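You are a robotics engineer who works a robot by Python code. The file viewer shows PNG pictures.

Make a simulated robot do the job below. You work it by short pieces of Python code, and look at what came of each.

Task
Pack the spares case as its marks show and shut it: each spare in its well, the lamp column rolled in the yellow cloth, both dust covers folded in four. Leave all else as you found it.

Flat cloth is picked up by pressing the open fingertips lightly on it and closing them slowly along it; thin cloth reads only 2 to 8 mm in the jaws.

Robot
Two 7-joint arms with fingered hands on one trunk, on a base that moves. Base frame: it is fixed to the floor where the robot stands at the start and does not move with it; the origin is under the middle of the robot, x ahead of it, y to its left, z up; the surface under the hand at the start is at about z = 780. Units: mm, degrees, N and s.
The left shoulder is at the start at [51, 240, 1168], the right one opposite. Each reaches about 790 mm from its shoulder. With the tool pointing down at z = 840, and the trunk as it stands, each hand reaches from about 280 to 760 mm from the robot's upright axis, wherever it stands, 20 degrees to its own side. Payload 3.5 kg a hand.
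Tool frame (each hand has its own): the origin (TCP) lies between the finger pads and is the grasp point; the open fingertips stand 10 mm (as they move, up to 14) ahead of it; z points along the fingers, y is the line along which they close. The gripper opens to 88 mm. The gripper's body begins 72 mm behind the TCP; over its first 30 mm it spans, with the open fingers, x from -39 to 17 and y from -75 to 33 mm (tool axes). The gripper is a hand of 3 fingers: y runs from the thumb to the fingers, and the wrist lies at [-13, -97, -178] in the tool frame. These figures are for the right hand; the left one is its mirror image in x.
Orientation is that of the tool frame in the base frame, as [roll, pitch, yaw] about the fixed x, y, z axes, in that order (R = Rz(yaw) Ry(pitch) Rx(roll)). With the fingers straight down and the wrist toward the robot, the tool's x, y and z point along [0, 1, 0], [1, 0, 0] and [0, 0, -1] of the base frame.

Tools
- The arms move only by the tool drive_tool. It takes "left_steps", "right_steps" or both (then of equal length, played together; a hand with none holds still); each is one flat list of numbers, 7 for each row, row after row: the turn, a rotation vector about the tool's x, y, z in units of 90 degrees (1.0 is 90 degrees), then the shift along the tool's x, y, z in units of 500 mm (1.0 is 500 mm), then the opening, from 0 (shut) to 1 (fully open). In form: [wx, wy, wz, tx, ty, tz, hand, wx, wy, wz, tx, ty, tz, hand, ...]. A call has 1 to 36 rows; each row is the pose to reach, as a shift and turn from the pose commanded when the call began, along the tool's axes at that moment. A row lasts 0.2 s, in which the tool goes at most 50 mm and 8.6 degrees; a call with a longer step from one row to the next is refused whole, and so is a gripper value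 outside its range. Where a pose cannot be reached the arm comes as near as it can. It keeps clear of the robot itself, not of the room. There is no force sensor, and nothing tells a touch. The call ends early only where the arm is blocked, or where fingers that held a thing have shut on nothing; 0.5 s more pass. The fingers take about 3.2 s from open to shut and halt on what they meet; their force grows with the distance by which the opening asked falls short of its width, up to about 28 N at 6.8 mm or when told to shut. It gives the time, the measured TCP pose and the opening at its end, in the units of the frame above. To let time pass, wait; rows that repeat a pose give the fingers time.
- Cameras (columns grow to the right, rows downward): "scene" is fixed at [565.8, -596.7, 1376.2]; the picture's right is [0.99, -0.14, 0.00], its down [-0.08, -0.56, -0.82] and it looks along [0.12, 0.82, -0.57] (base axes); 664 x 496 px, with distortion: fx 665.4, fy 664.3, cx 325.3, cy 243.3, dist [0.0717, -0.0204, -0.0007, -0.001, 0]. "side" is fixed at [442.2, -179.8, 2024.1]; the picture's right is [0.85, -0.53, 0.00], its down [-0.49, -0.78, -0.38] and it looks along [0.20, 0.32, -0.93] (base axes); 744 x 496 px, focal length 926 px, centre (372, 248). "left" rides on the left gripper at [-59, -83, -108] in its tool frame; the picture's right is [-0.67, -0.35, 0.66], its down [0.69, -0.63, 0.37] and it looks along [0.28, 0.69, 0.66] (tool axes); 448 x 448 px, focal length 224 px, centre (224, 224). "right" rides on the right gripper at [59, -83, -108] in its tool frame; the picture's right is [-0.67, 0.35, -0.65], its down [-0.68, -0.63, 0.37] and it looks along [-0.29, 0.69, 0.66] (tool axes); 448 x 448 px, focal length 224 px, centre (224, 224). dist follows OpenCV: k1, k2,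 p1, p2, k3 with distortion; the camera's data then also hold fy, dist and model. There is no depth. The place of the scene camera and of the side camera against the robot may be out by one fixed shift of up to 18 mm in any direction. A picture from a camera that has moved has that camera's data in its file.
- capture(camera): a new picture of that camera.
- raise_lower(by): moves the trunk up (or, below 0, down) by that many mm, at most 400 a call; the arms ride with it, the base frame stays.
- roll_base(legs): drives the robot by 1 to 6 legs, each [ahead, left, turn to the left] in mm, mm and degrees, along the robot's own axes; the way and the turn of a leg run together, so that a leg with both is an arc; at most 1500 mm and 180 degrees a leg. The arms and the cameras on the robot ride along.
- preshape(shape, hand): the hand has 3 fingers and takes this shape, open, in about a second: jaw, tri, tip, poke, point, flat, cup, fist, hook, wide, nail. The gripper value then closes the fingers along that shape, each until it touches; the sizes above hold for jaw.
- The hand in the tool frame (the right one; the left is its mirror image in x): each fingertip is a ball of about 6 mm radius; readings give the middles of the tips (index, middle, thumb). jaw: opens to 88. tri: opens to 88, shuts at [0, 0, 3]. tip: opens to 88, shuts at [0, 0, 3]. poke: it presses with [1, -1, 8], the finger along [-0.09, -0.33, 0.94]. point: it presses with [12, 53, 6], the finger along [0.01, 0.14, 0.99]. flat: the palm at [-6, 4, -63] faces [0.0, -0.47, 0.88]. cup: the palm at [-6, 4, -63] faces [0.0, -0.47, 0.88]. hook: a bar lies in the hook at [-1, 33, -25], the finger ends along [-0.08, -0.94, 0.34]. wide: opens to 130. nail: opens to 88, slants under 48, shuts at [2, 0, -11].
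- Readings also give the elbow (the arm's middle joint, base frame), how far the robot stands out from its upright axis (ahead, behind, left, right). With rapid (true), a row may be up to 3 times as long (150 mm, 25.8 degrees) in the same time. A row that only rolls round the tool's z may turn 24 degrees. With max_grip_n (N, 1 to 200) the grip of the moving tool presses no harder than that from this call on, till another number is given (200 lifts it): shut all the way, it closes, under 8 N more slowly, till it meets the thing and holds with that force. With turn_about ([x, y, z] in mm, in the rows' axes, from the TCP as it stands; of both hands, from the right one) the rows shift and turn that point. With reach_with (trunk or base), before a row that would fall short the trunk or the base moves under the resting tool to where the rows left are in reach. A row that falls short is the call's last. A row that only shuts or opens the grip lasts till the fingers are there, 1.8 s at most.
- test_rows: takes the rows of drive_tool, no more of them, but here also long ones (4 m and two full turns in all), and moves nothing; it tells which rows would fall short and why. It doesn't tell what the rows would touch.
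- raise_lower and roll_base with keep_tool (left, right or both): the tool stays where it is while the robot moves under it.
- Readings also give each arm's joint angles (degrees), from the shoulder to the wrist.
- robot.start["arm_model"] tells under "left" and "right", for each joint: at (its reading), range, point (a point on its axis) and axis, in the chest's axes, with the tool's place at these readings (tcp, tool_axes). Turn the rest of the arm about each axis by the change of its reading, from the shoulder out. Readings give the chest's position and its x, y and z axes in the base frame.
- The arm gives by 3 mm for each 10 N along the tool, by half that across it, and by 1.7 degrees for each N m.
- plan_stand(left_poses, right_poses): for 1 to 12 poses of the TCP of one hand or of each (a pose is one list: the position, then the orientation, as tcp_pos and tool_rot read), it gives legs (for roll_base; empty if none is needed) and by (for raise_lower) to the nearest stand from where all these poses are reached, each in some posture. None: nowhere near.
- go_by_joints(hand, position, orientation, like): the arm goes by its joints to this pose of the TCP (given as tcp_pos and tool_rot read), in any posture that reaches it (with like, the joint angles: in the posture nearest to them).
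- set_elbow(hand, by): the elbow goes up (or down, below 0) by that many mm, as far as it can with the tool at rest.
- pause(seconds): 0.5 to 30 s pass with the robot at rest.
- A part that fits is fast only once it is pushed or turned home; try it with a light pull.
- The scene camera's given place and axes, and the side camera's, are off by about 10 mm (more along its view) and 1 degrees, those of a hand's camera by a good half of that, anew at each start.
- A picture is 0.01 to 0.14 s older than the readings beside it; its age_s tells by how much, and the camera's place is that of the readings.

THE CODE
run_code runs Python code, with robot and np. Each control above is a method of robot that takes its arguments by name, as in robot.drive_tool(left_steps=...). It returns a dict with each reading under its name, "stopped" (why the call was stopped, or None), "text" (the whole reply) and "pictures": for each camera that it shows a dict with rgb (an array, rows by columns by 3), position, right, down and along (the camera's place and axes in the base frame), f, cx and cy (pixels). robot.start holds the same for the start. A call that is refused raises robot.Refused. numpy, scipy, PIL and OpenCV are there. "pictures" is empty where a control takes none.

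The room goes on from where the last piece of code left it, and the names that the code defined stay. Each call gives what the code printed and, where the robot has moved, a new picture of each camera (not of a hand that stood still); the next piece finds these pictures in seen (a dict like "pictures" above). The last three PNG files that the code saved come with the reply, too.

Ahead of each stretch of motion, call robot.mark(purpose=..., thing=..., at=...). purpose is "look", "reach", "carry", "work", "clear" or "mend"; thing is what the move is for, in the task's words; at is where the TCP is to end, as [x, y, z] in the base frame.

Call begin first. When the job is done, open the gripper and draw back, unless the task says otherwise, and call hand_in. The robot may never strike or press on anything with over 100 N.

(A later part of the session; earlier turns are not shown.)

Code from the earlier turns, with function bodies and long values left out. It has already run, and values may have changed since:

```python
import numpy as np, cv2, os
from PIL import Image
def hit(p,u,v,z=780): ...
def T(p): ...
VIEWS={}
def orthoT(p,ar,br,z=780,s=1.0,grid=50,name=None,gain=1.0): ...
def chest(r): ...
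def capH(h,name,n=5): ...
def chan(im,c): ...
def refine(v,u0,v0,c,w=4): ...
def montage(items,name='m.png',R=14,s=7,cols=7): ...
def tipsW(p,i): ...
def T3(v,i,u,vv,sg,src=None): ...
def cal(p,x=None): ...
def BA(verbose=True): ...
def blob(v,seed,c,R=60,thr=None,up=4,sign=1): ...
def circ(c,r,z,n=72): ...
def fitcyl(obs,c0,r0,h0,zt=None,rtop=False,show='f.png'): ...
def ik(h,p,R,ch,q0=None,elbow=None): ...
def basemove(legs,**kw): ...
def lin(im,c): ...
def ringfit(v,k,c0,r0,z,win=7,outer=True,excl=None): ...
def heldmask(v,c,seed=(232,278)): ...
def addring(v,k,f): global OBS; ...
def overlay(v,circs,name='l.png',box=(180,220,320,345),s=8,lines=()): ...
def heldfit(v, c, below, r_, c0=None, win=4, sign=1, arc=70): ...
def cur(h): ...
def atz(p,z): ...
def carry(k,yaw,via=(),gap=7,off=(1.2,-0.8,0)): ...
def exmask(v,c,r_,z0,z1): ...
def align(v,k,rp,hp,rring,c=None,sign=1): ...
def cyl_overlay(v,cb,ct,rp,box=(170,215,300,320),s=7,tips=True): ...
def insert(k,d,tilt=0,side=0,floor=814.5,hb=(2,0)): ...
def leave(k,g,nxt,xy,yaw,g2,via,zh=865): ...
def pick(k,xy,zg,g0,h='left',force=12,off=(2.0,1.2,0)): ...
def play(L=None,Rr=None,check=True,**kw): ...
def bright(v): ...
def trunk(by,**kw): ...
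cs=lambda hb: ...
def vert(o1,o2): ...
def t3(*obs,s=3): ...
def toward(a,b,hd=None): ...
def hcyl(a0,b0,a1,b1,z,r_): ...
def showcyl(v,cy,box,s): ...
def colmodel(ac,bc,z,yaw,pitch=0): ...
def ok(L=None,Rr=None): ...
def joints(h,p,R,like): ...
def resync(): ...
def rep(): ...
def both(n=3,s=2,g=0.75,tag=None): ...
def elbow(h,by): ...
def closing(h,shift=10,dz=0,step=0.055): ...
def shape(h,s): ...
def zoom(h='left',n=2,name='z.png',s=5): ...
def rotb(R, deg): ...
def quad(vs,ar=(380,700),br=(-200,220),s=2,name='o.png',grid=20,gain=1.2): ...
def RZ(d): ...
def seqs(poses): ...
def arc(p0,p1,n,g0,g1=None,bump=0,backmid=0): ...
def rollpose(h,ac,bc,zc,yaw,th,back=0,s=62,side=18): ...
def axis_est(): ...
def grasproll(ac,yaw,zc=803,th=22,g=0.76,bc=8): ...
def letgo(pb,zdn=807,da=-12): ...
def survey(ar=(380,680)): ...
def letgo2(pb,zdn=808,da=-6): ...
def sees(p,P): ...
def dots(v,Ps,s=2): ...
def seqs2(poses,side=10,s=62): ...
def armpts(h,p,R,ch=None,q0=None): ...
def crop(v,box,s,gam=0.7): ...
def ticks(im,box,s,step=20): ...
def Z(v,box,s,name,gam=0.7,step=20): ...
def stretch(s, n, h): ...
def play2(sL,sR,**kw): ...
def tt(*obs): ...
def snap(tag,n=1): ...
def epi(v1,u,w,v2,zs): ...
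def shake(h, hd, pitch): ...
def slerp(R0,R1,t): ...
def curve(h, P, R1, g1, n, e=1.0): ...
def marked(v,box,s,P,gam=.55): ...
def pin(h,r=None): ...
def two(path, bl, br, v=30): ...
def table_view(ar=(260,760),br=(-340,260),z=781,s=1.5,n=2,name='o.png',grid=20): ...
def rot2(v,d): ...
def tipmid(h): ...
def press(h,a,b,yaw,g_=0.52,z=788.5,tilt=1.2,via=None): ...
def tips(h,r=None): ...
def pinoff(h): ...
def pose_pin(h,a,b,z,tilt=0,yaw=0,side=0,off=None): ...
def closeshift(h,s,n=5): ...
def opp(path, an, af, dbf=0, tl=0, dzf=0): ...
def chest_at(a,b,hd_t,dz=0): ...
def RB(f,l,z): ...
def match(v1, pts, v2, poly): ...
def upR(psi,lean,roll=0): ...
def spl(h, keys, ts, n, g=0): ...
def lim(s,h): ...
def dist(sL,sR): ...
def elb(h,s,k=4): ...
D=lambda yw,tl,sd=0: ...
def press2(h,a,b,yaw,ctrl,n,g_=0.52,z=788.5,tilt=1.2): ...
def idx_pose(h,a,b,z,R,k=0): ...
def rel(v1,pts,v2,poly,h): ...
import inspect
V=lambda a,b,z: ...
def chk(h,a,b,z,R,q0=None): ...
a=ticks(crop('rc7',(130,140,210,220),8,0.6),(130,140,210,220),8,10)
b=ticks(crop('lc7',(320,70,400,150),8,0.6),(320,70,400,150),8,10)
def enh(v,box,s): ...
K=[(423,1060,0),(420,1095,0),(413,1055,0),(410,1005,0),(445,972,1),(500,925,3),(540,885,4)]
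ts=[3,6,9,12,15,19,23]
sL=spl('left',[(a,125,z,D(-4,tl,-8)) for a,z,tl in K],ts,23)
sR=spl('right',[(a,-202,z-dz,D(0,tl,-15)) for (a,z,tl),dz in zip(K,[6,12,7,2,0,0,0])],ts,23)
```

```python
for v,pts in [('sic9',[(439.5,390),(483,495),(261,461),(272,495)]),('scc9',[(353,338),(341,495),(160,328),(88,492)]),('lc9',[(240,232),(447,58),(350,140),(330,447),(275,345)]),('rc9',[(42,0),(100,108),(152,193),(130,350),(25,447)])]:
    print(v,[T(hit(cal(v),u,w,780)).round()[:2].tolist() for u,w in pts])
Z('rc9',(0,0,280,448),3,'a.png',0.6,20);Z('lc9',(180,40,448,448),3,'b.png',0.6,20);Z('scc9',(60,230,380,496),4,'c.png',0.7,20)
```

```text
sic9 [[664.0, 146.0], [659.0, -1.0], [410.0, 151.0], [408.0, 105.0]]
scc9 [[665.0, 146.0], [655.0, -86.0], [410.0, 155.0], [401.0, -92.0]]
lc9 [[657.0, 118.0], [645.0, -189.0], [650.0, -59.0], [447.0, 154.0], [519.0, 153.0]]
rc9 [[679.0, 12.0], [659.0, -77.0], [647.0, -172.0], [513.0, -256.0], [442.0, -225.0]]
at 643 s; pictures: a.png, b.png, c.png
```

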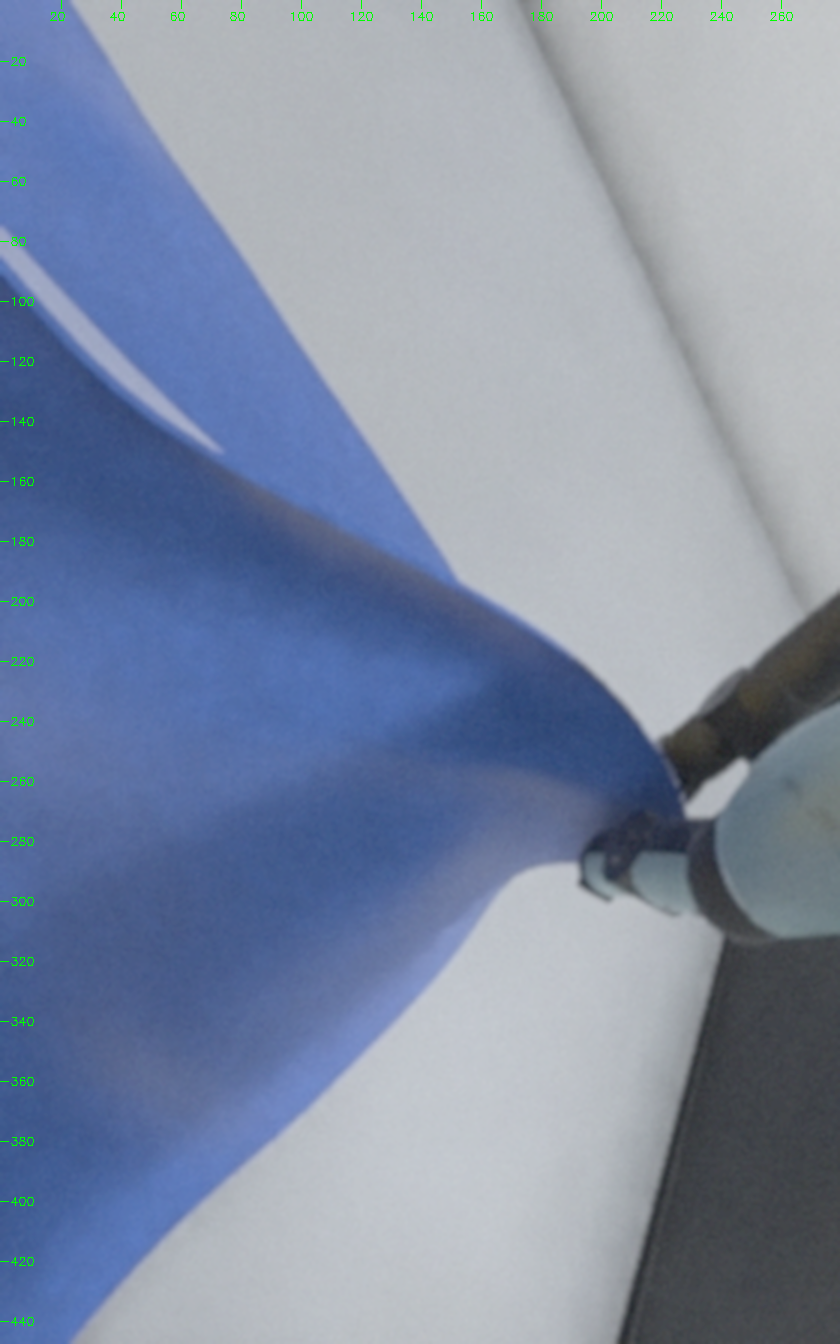

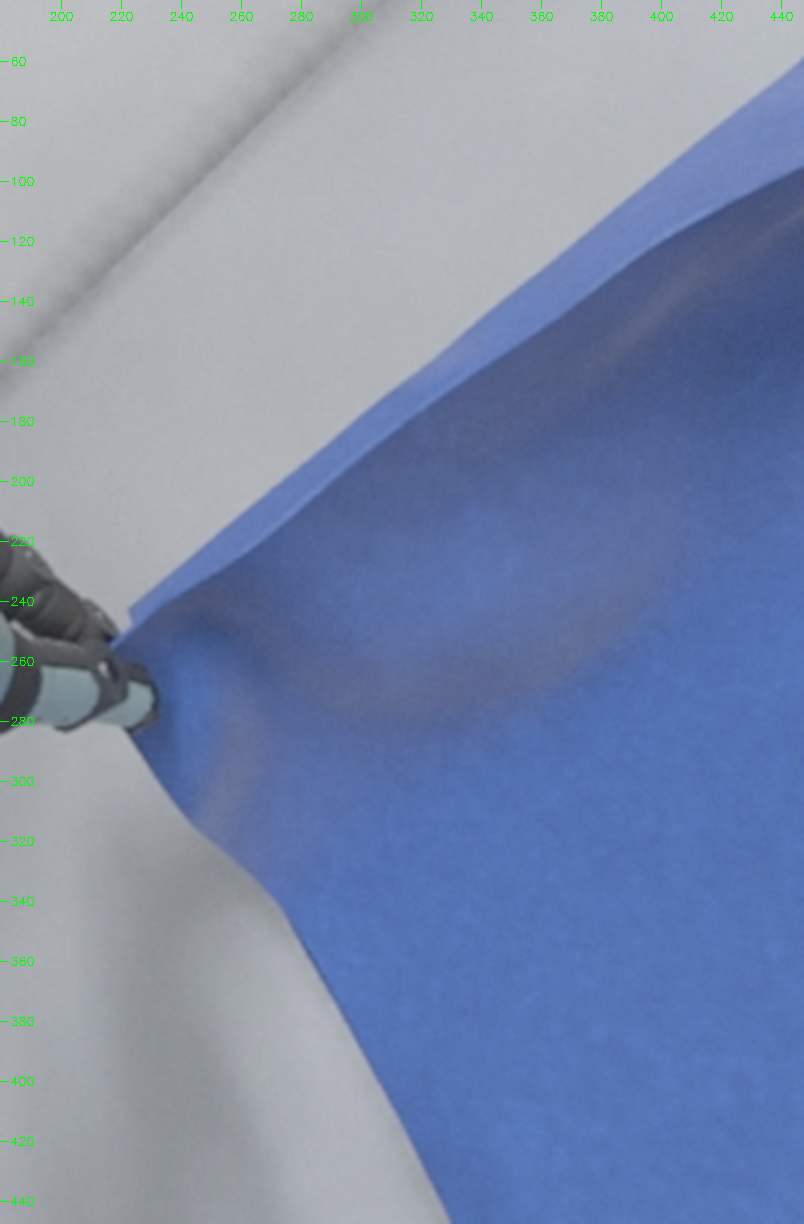

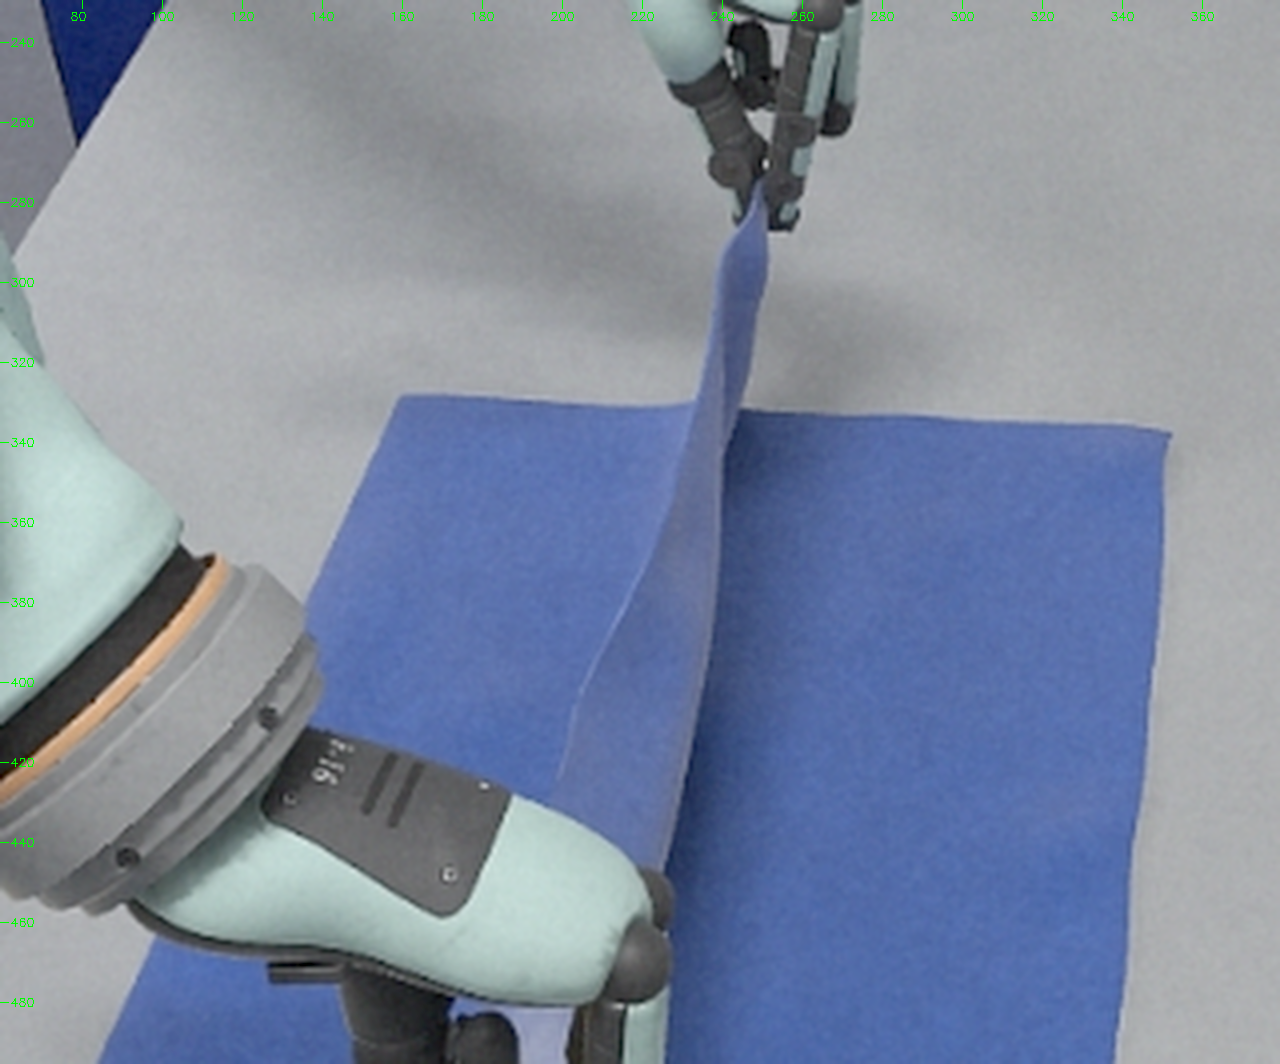

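```python
K=[(525,930,3),(510,965,2),(505,982,2)];ts=[3,6,9]
sL=spl('left',[(a,127,z,D(-4,tl,-8)) for a,z,tl in K],ts,9)
sR=spl('right',[(a-da,-201,z-dz,D(0,tl,-15)) for (a,z,tl),da,dz in zip(K,[8,14,16],[2,4,5])],ts,9)
robot.mark(purpose='mend',thing='blue dust cover',at=sL[-1][0].tolist())
r=play(L=sL,Rr=sR);snap('c10',2)
Z('scc10',(60,180,380,496),4,'c.png',0.7,20)
```

```text
t=644.7 stop=None
 left: [519.5, 44.4, 984.7] [177.9, 8.2, 76.3] w=0.0 el=[292.0, 346.0, 1073.0] q=[43.4, 59.0, -29.4, 121.4, 76.6, -94.0, 82.6]
 right: [451.3, -278.3, 981.1] [177.9, 15.0, 80.1] w=0.0 el=[263.0, -502.0, 1154.0] q=[77.4, 48.1, -68.4, 120.0, 86.4, -125.5, 122.3]
 base=[0.1, -79.4, -8.8] chest=[3.0, -79.5, 1180.6] trunk=[-256.0, 198.0]
at 645 s; pictures: scene, right, left, side, c.png
```

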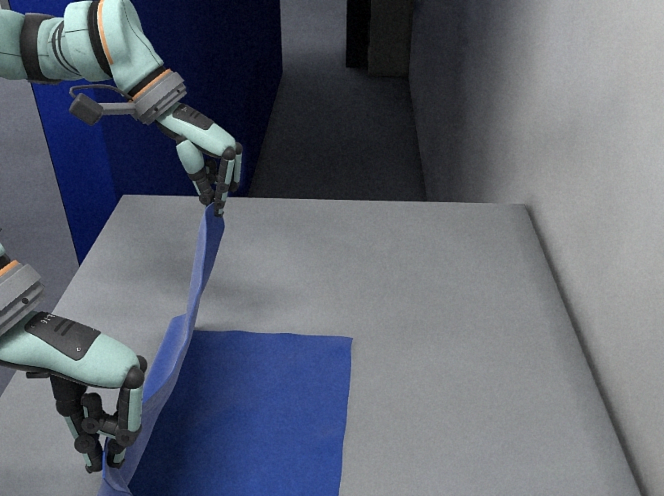

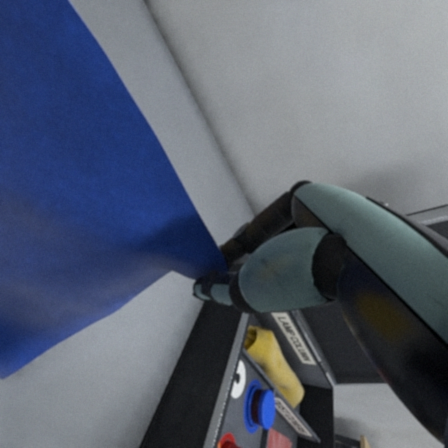

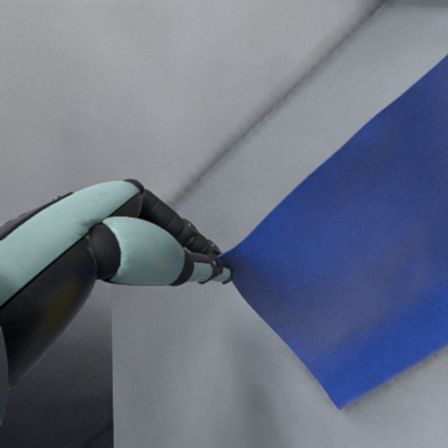

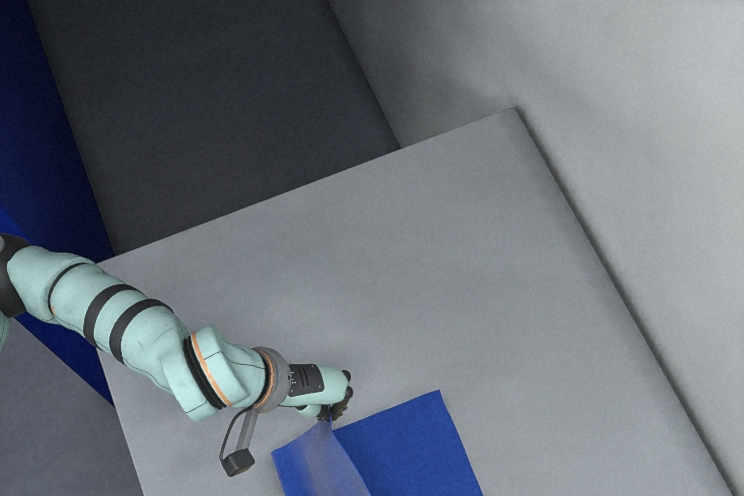

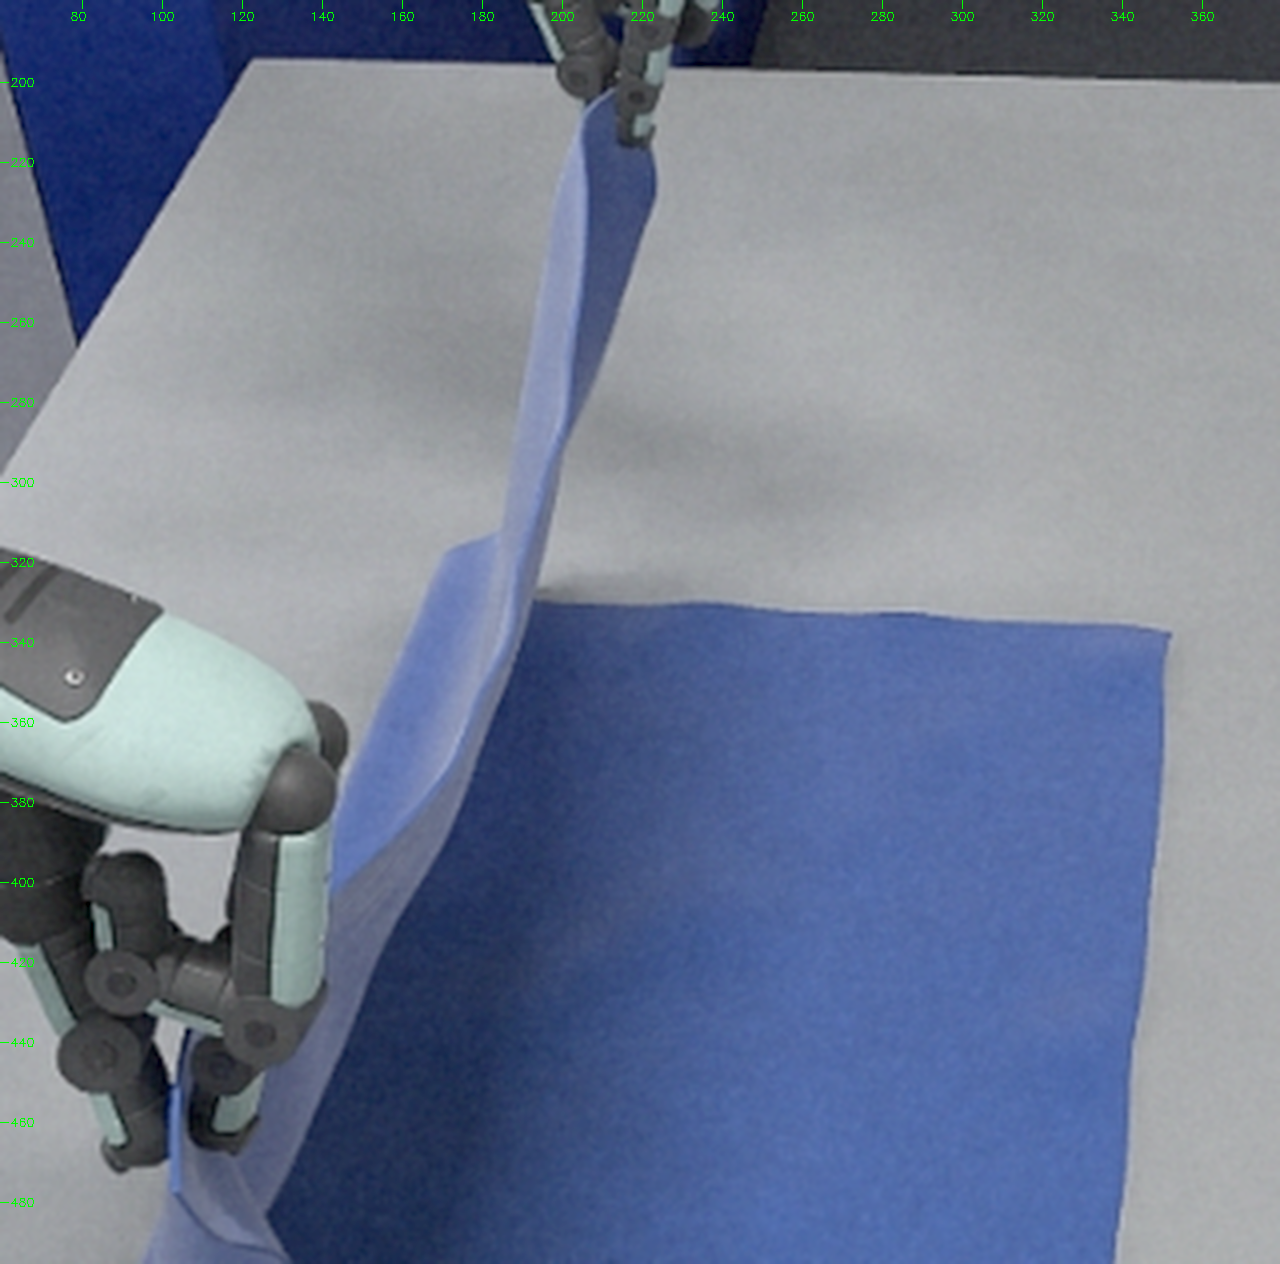

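```python
tt(('sic10',271.5,451),('scc10',171,317),('lc10',339,408))
print('L pin',T(pin('left')),'R pin',T(pin('right')))
for v,pts in [('lc10',[(339,408),(447,343)]),('rc10',[(0,378)])]:
    print(v,[T(hit(cal(v),u,w,795)).round()[:2].tolist() for u,w in pts])
Z('rc10',(0,150,280,448),4,'a.png',0.5,20);Z('scc10',(60,400,180,496),8,'c.png',0.6,10)
```

```text
[426.7 154.2 800.2] [[-0.7, 0.2], [-0.2, 0.2], [-1.1, -1.4]]
L pin [504.65 127.77 981.41] R pin [ 489.08 -201.03  977.21]
lc10 [[426.0, 155.0], [421.0, 39.0]]
rc10 [[407.0, -212.0]]
at 645 s; pictures: a.png, c.png
```

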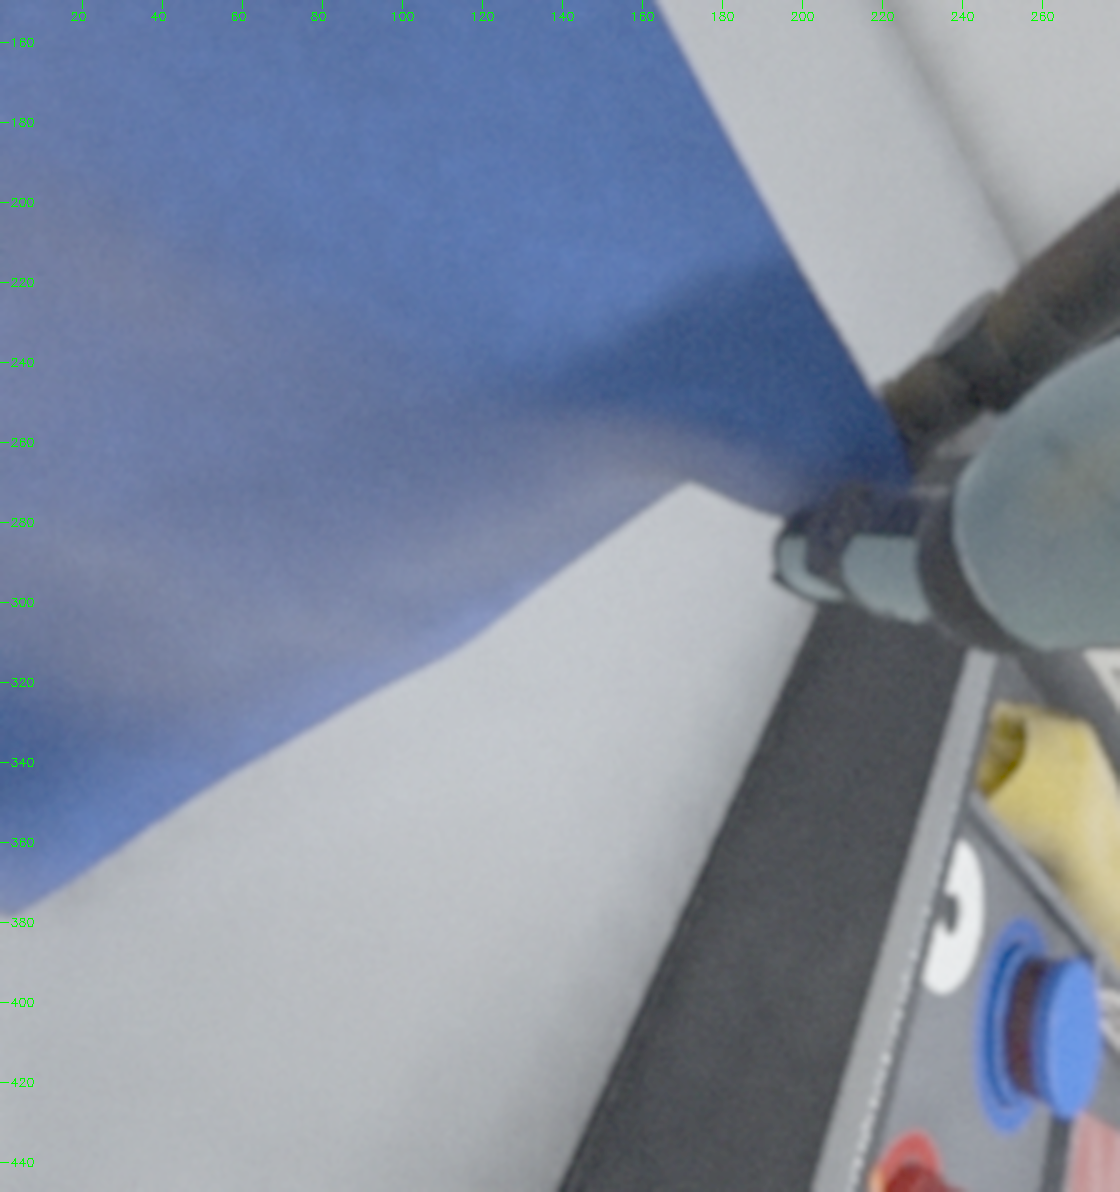

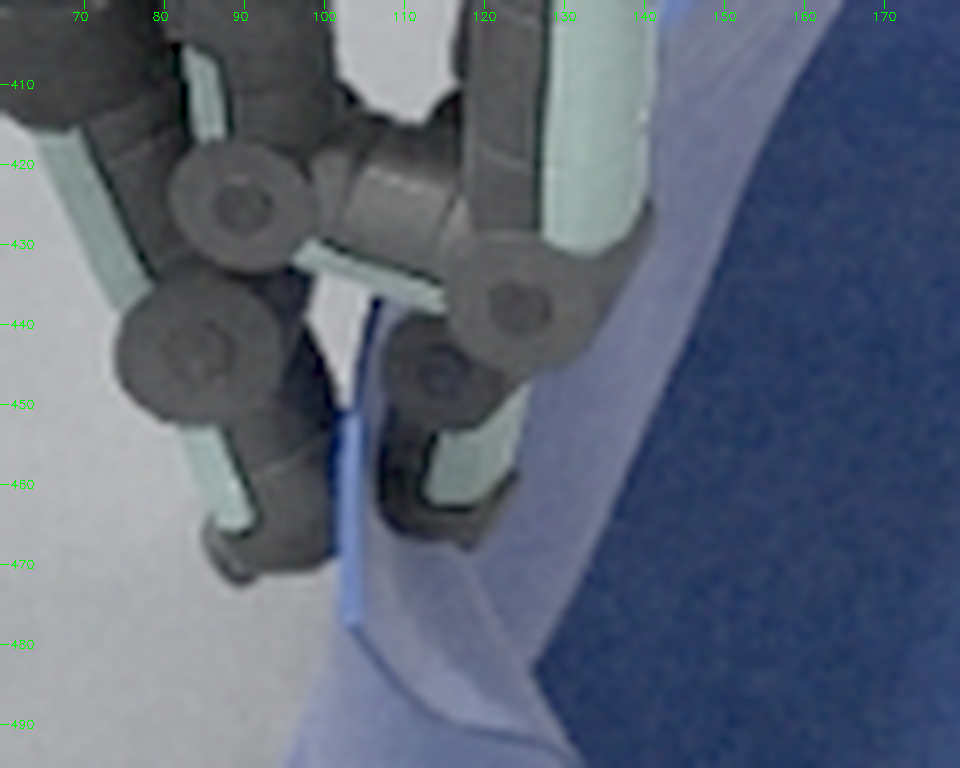

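```python
K=[(540,962,2),(570,934,3),(592,895,3)];ts=[3,6,9]
sL=spl('left',[(a,129,z,D(-4,tl,-8)) for a,z,tl in K],ts,9)
sR=spl('right',[(a-18,-200,z-dz,D(0,tl,-15)) for (a,z,tl),dz in zip(K,[4,4,3])],ts,9)
robot.mark(purpose='mend',thing='blue dust cover',at=sL[-1][0].tolist())
r=play(L=sL,Rr=sR);snap('c11',2)
Z('scc11',(60,230,380,496),4,'c.png',0.7,20)
```

```text
t=647.7 stop=None
 left: [605.7, 32.2, 897.8] [177.0, 8.2, 76.1] w=0.0 el=[306.0, 294.0, 1026.0] q=[43.8, 45.7, -33.1, 96.1, 61.8, -76.7, 62.6]
 right: [535.1, -291.5, 895.5] [176.9, 15.3, 79.7] w=0.0 el=[268.0, -474.0, 1098.0] q=[69.8, 39.3, -69.5, 96.1, 62.3, -103.3, 101.0]
 base=[0.1, -79.4, -8.8] chest=[4.0, -79.6, 1179.8] trunk=[-256.0, 198.0]
at 648 s; pictures: scene, right, left, side, c.png
```

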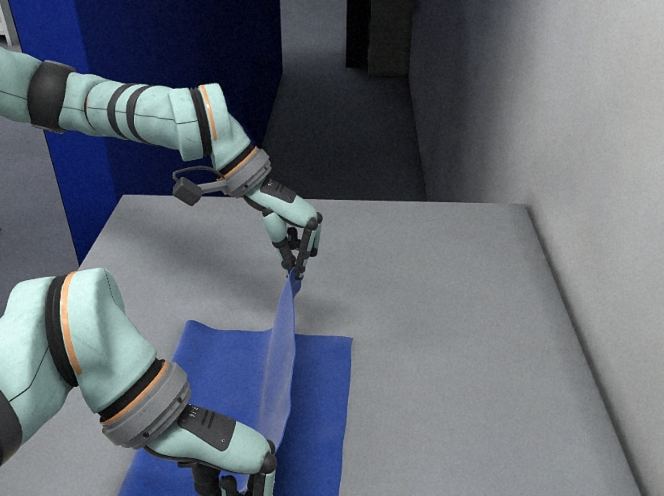

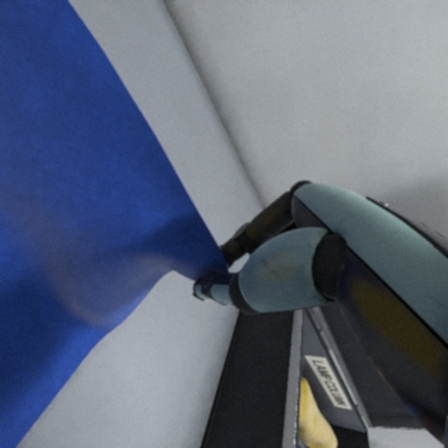

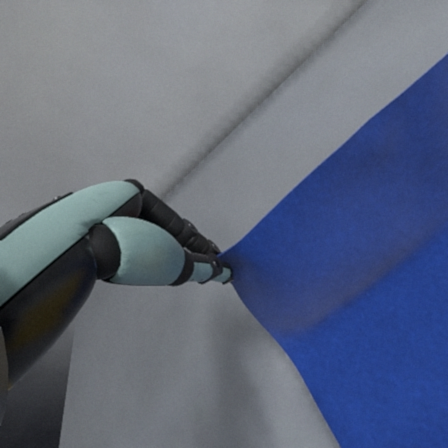

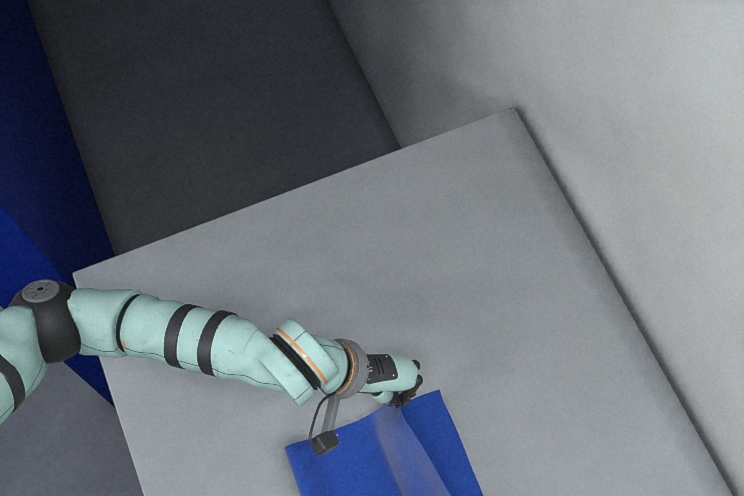

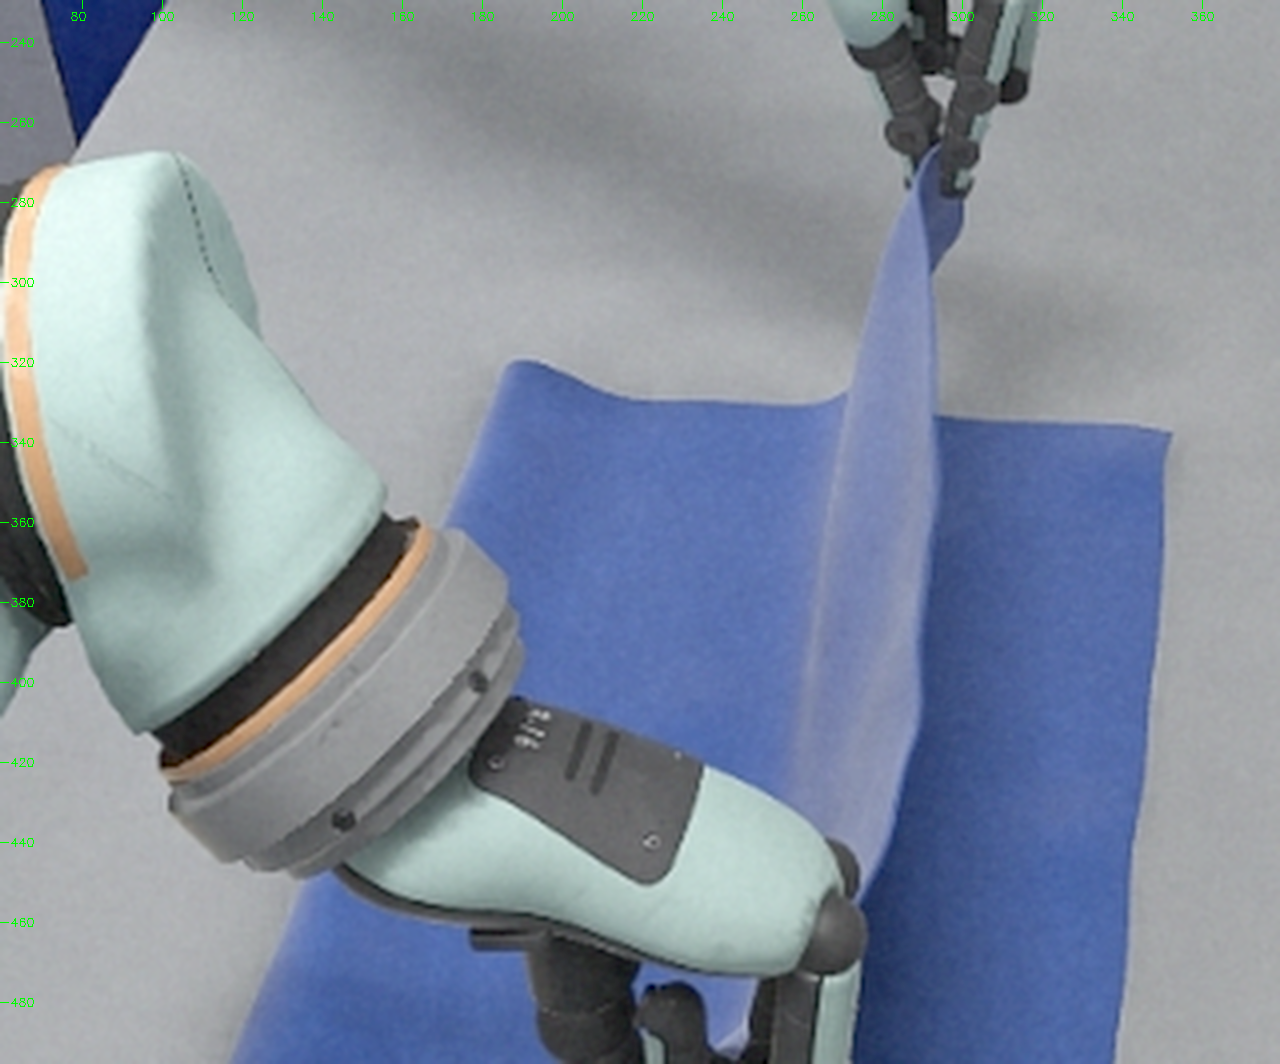

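```python
Z('sic11',(270,380,460,496),7,'a.png',0.7,10)
Z('scc11',(160,255,320,350),8,'b.png',0.7,10)
tt(('sic11',285,447),('scc11',187,321))
pl=[(232,282),(245,305),(268,332),(290,358),(310,395),(338,447)]
match('scc11',[(300,281),(297,290),(292,298),(272,326),(266,330),(240,330),(215,329),(203,325),(192,319.5)],'lc11',pl)
print(T(hit(cal('scc11'),119,495,795)),T(hit(cal('sic11'),299,495,795)))
```

```text
[446.4 153.5 794.6] [[0.6, -0.5], [-0.7, 0.2]]
(300, 281) [596. 138. 874.] [232. 282.] 8.8
(297, 290) [594. 140. 862.] [236. 289.] 0.1
(292, 298) [587. 145. 845.] [246. 306.] 0.5
(272, 326) [559. 152. 792.] [285. 353.] 0.3
(266, 330) [550. 154. 783.] [293. 364.] 0.5
(240, 330) [515. 156. 779.] [320. 413.] 0.5
(215, 329) [489. 153. 785.] [338. 447.] 24.0
(203, 325) [483. 146. 801.] [338. 447.] 55.2
(192, 319.5) [478. 138. 820.] [338. 447.] 88.5
[ 438.53 -104.51  795.  ] [440.2   89.35 795.  ]
at 648 s; pictures: a.png, b.png
```

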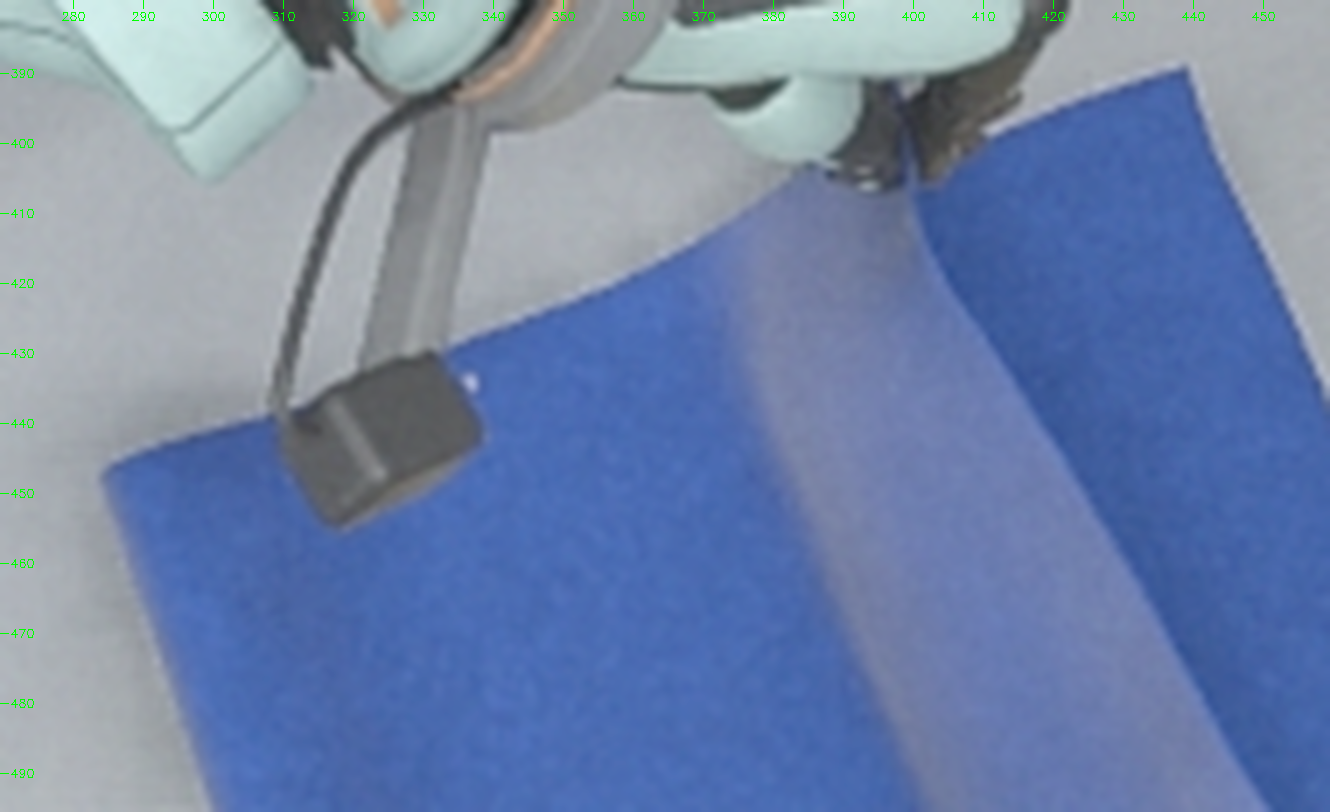

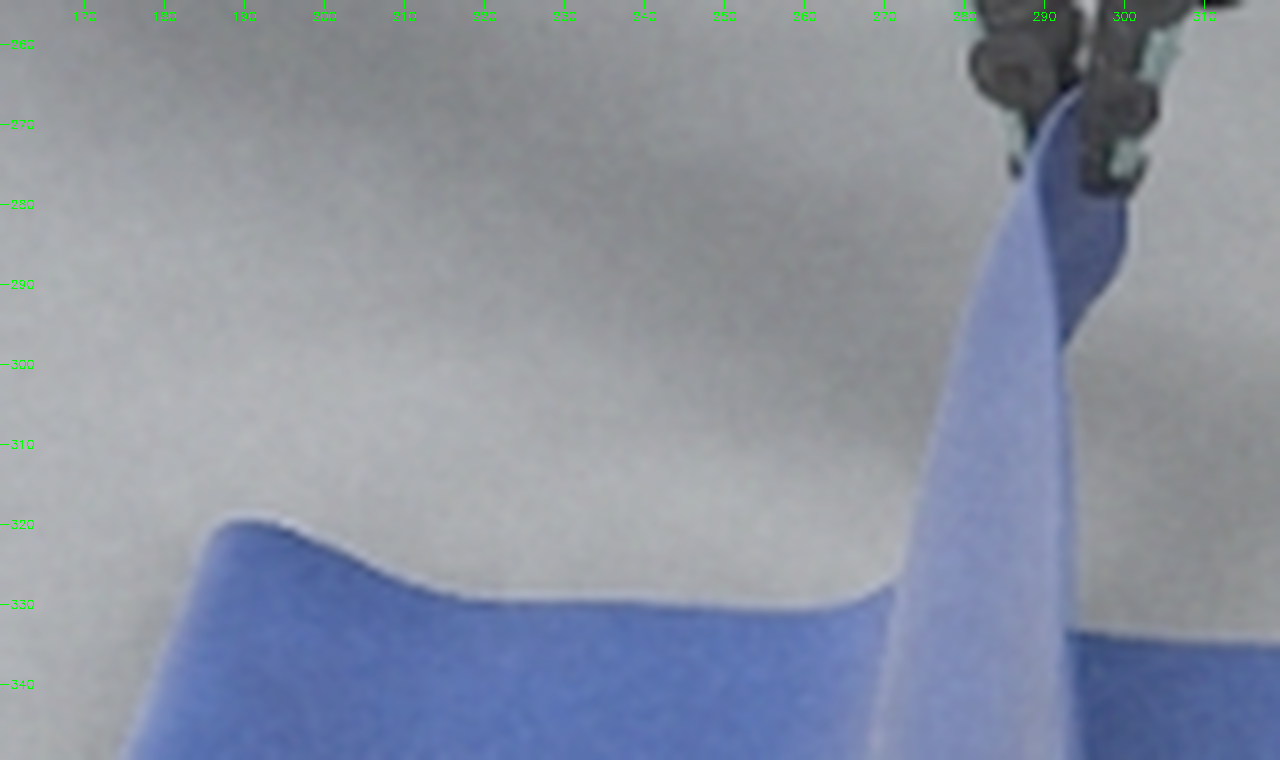

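```python
K=[(568,935,3),(530,966,2),(492,980,2),(490,978,2),(519,960,2),(548,933,3),(570,895,3)];ts=[2,4,7,9,11,13,16]
sL=spl('left',[(a,128,z,D(-4,tl,-8)) for a,z,tl in K],ts,16)
sR=spl('right',[(a-19,-201,z-4,D(0,tl,-15)) for (a,z,tl) in K],ts,16)
print(lim(sL,'left'),lim(sR,'right'))
robot.mark(purpose='mend',thing='blue dust cover',at=sL[-1][0].tolist())
r=play(L=sL,Rr=sR);snap('c12',2)
Z('scc12',(140,255,360,350),6,'b.png',0.7,10)
```

```text
(np.float64(25.4), np.float64(0.5)) (np.float64(25.4), np.float64(0.5))
t=652.2 stop=None
 left: [583.5, 34.6, 897.2] [177.2, 7.9, 76.1] w=0.0 el=[296.0, 306.0, 1026.0] q=[41.3, 47.8, -33.5, 101.7, 61.3, -78.3, 66.3]
 right: [512.4, -287.4, 894.8] [177.2, 15.2, 79.8] w=0.0 el=[263.0, -481.0, 1097.0] q=[68.6, 40.6, -70.0, 101.5, 63.7, -107.0, 105.3]
 base=[0.1, -79.4, -8.8] chest=[3.5, -79.5, 1180.6] trunk=[-256.0, 198.0]
at 653 s; pictures: scene, right, left, side, b.png
```

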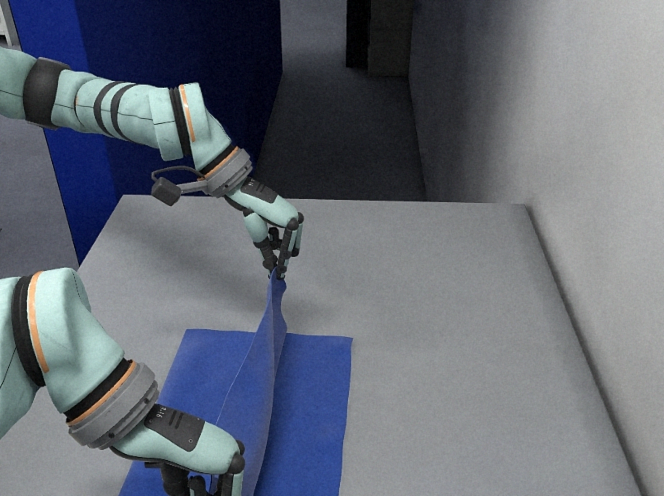

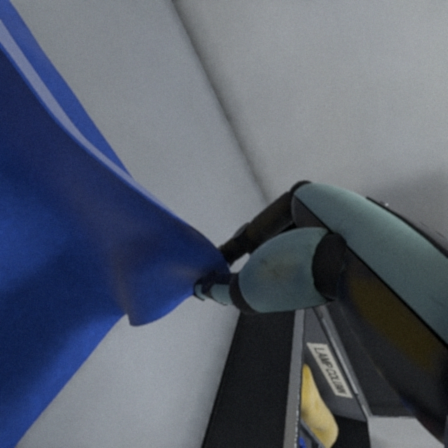

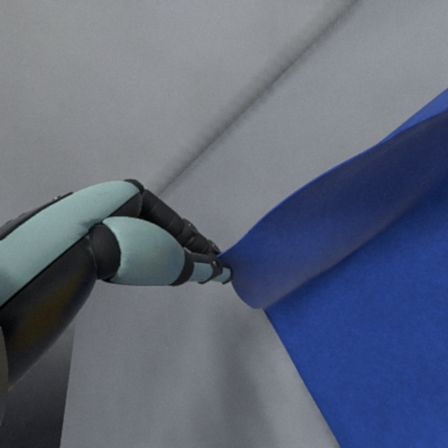

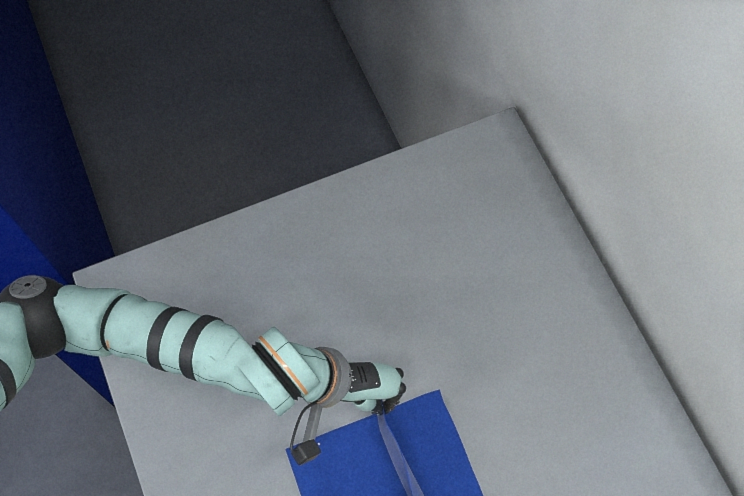

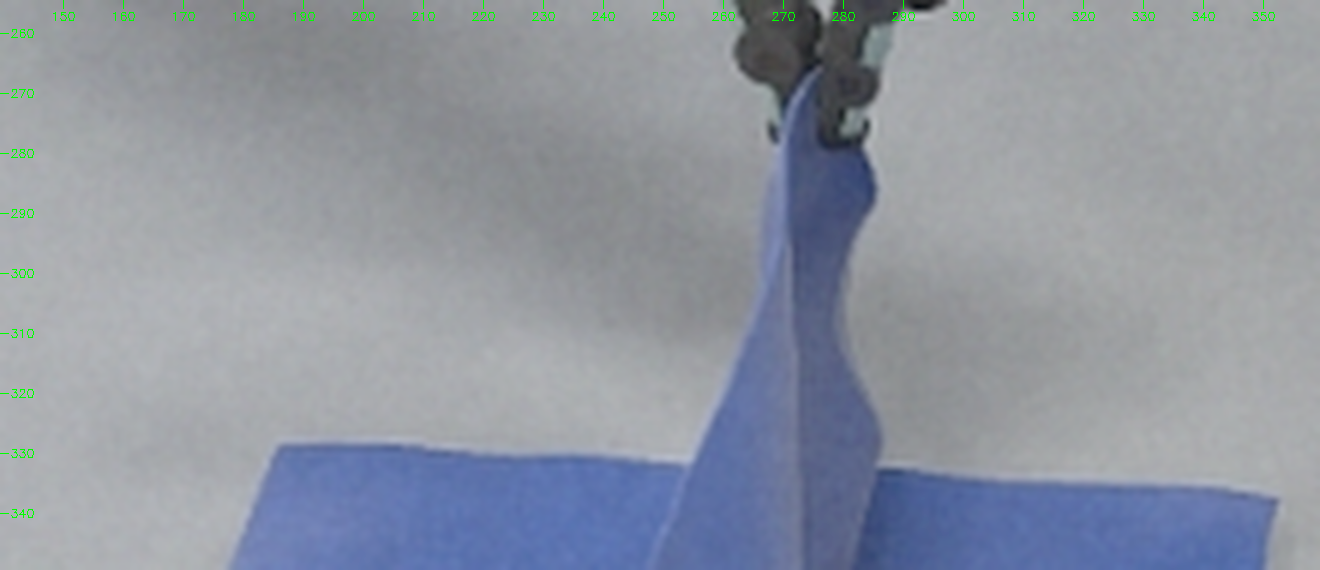

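```python
Z('lc12',(200,230,350,448),5,'a.png',0.6,10)
Z('sic12',(270,380,460,496),7,'b.png',0.7,10)
tt(('sic12',285.5,449),('scc12',185.7,328.5))
pl=[(232,282),(236,294),(247,305),(258,309),(264,308),(280,340),(338,447)]
match('scc12',[(285.5,286),(281,296),(279.5,308),(284,320),(286.5,327),(285,333)],'lc12',pl)
print(T(hit(cal('scc12'),119,495,783)),T(hit(cal('sic12'),299,495,783)))
```

```text
[444.7 152.8 782.6] [[-0.2, 0.2], [0.2, -0.1]]
(285.5, 286) [579. 140. 866.] [232. 282.] 6.2
(281, 296) [573. 145. 848.] [239. 297.] 0.0
(279.5, 308) [571. 146. 827.] [252. 307.] 0.0
(284, 320) [575. 148. 806.] [259. 309.] 0.0
(286.5, 327) [578. 147. 795.] [263. 308.] 0.0
(285, 333) [576. 150. 782.] [268. 316.] 0.0
[433.93 -96.21 783.  ] [439.97  91.12 783.  ]
at 653 s; pictures: a.png, b.png
```

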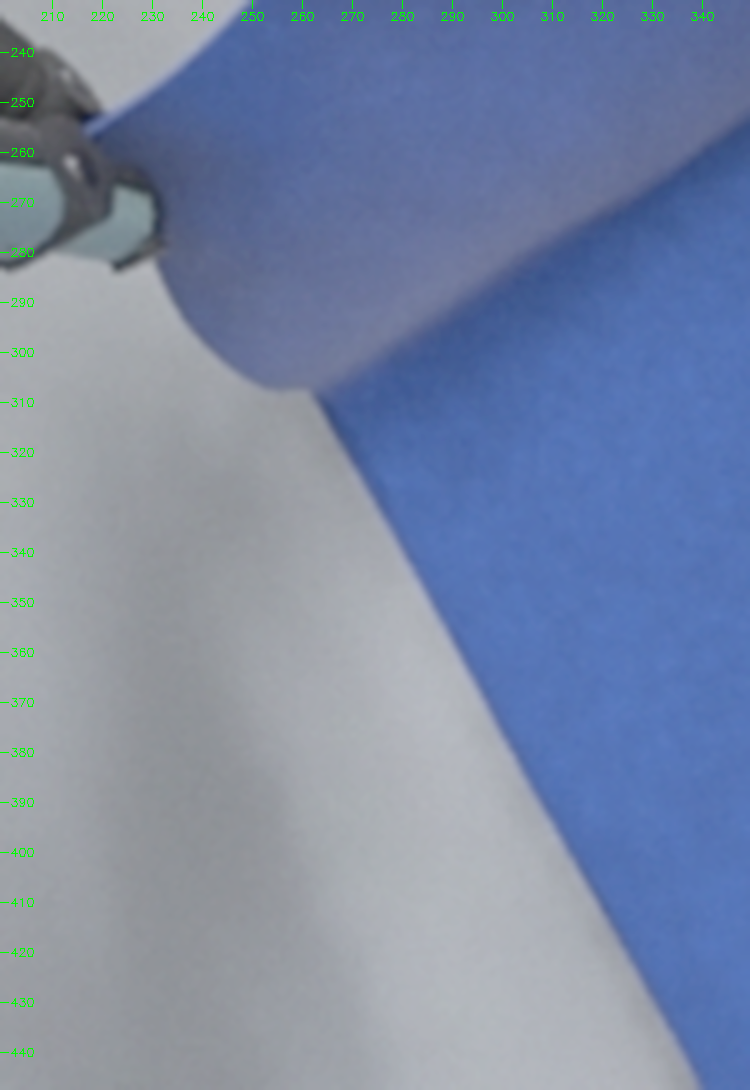

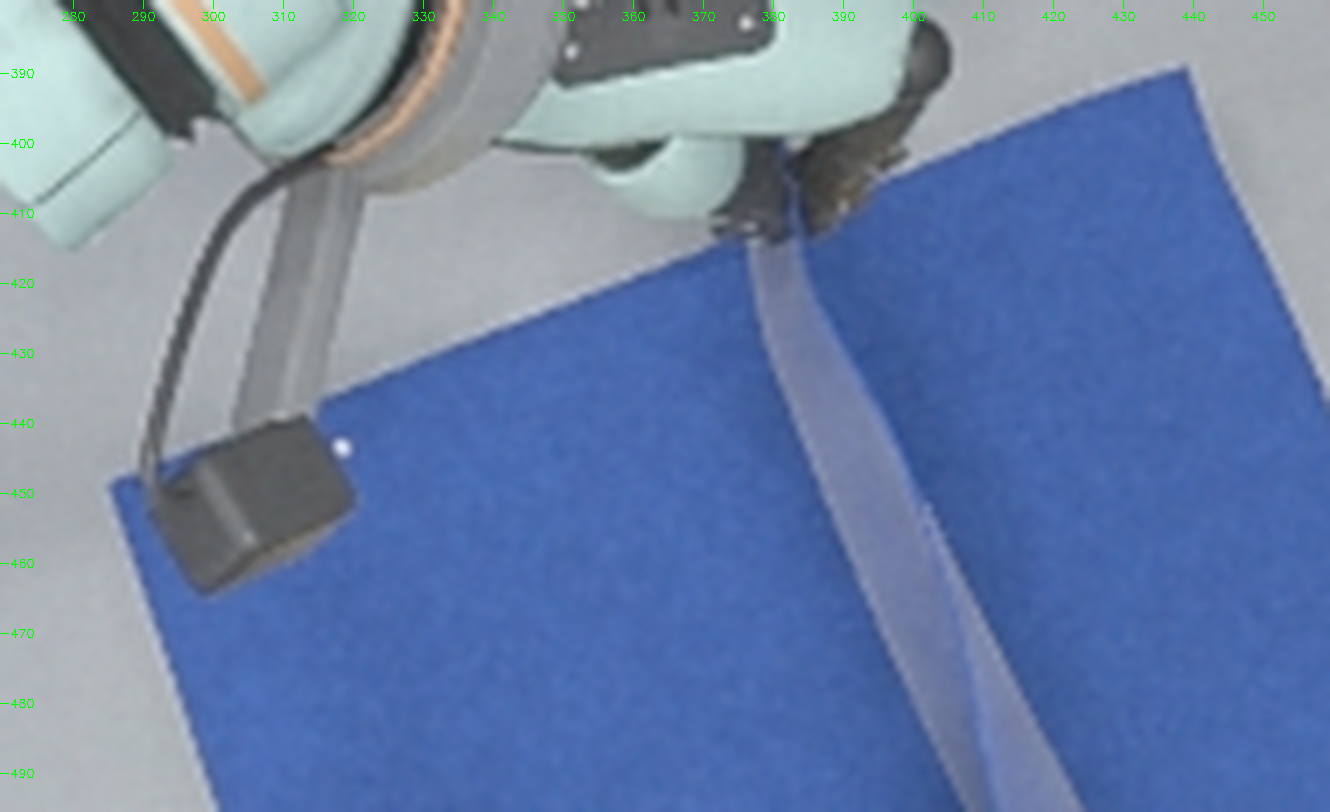

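```python
K=[(535,950,3),(480,992,2),(432,1010,0),(418,1008,0)];ts=[3,6,9,11]
sL=spl('left',[(a,128,z,D(-4,tl,-8)) for a,z,tl in K],ts,11)
sR=spl('right',[(a-17,-201,z-4,D(0,tl,-15)) for (a,z,tl) in K],ts,11)
print(lim(sL,'left'),lim(sR,'right'))
robot.mark(purpose='mend',thing='blue dust cover',at=sL[-1][0].tolist())
r=play(L=sL,Rr=sR);snap('c13',2)
Z('scc13',(100,170,360,350),5,'b.png',0.7,10)
```

```text
(np.float64(23.5), np.float64(0.7)) (np.float64(23.6), np.float64(0.7))
t=655.5 stop=None
 left: [433.3, 59.9, 1010.2] [179.8, 8.2, 76.5] w=0.0 el=[264.0, 383.0, 1104.0] q=[39.0, 68.8, -24.4, 139.5, 86.3, -100.8, 96.3]
 right: [364.5, -262.5, 1007.6] [179.8, 15.1, 80.5] w=0.0 el=[267.0, -500.0, 1206.0] q=[87.5, 51.0, -74.6, 136.8, 106.5, -136.5, 146.8]
 base=[0.1, -79.4, -8.8] chest=[2.1, -79.3, 1181.4] trunk=[-256.0, 198.0]
at 656 s; pictures: scene, right, left, side, b.png
```

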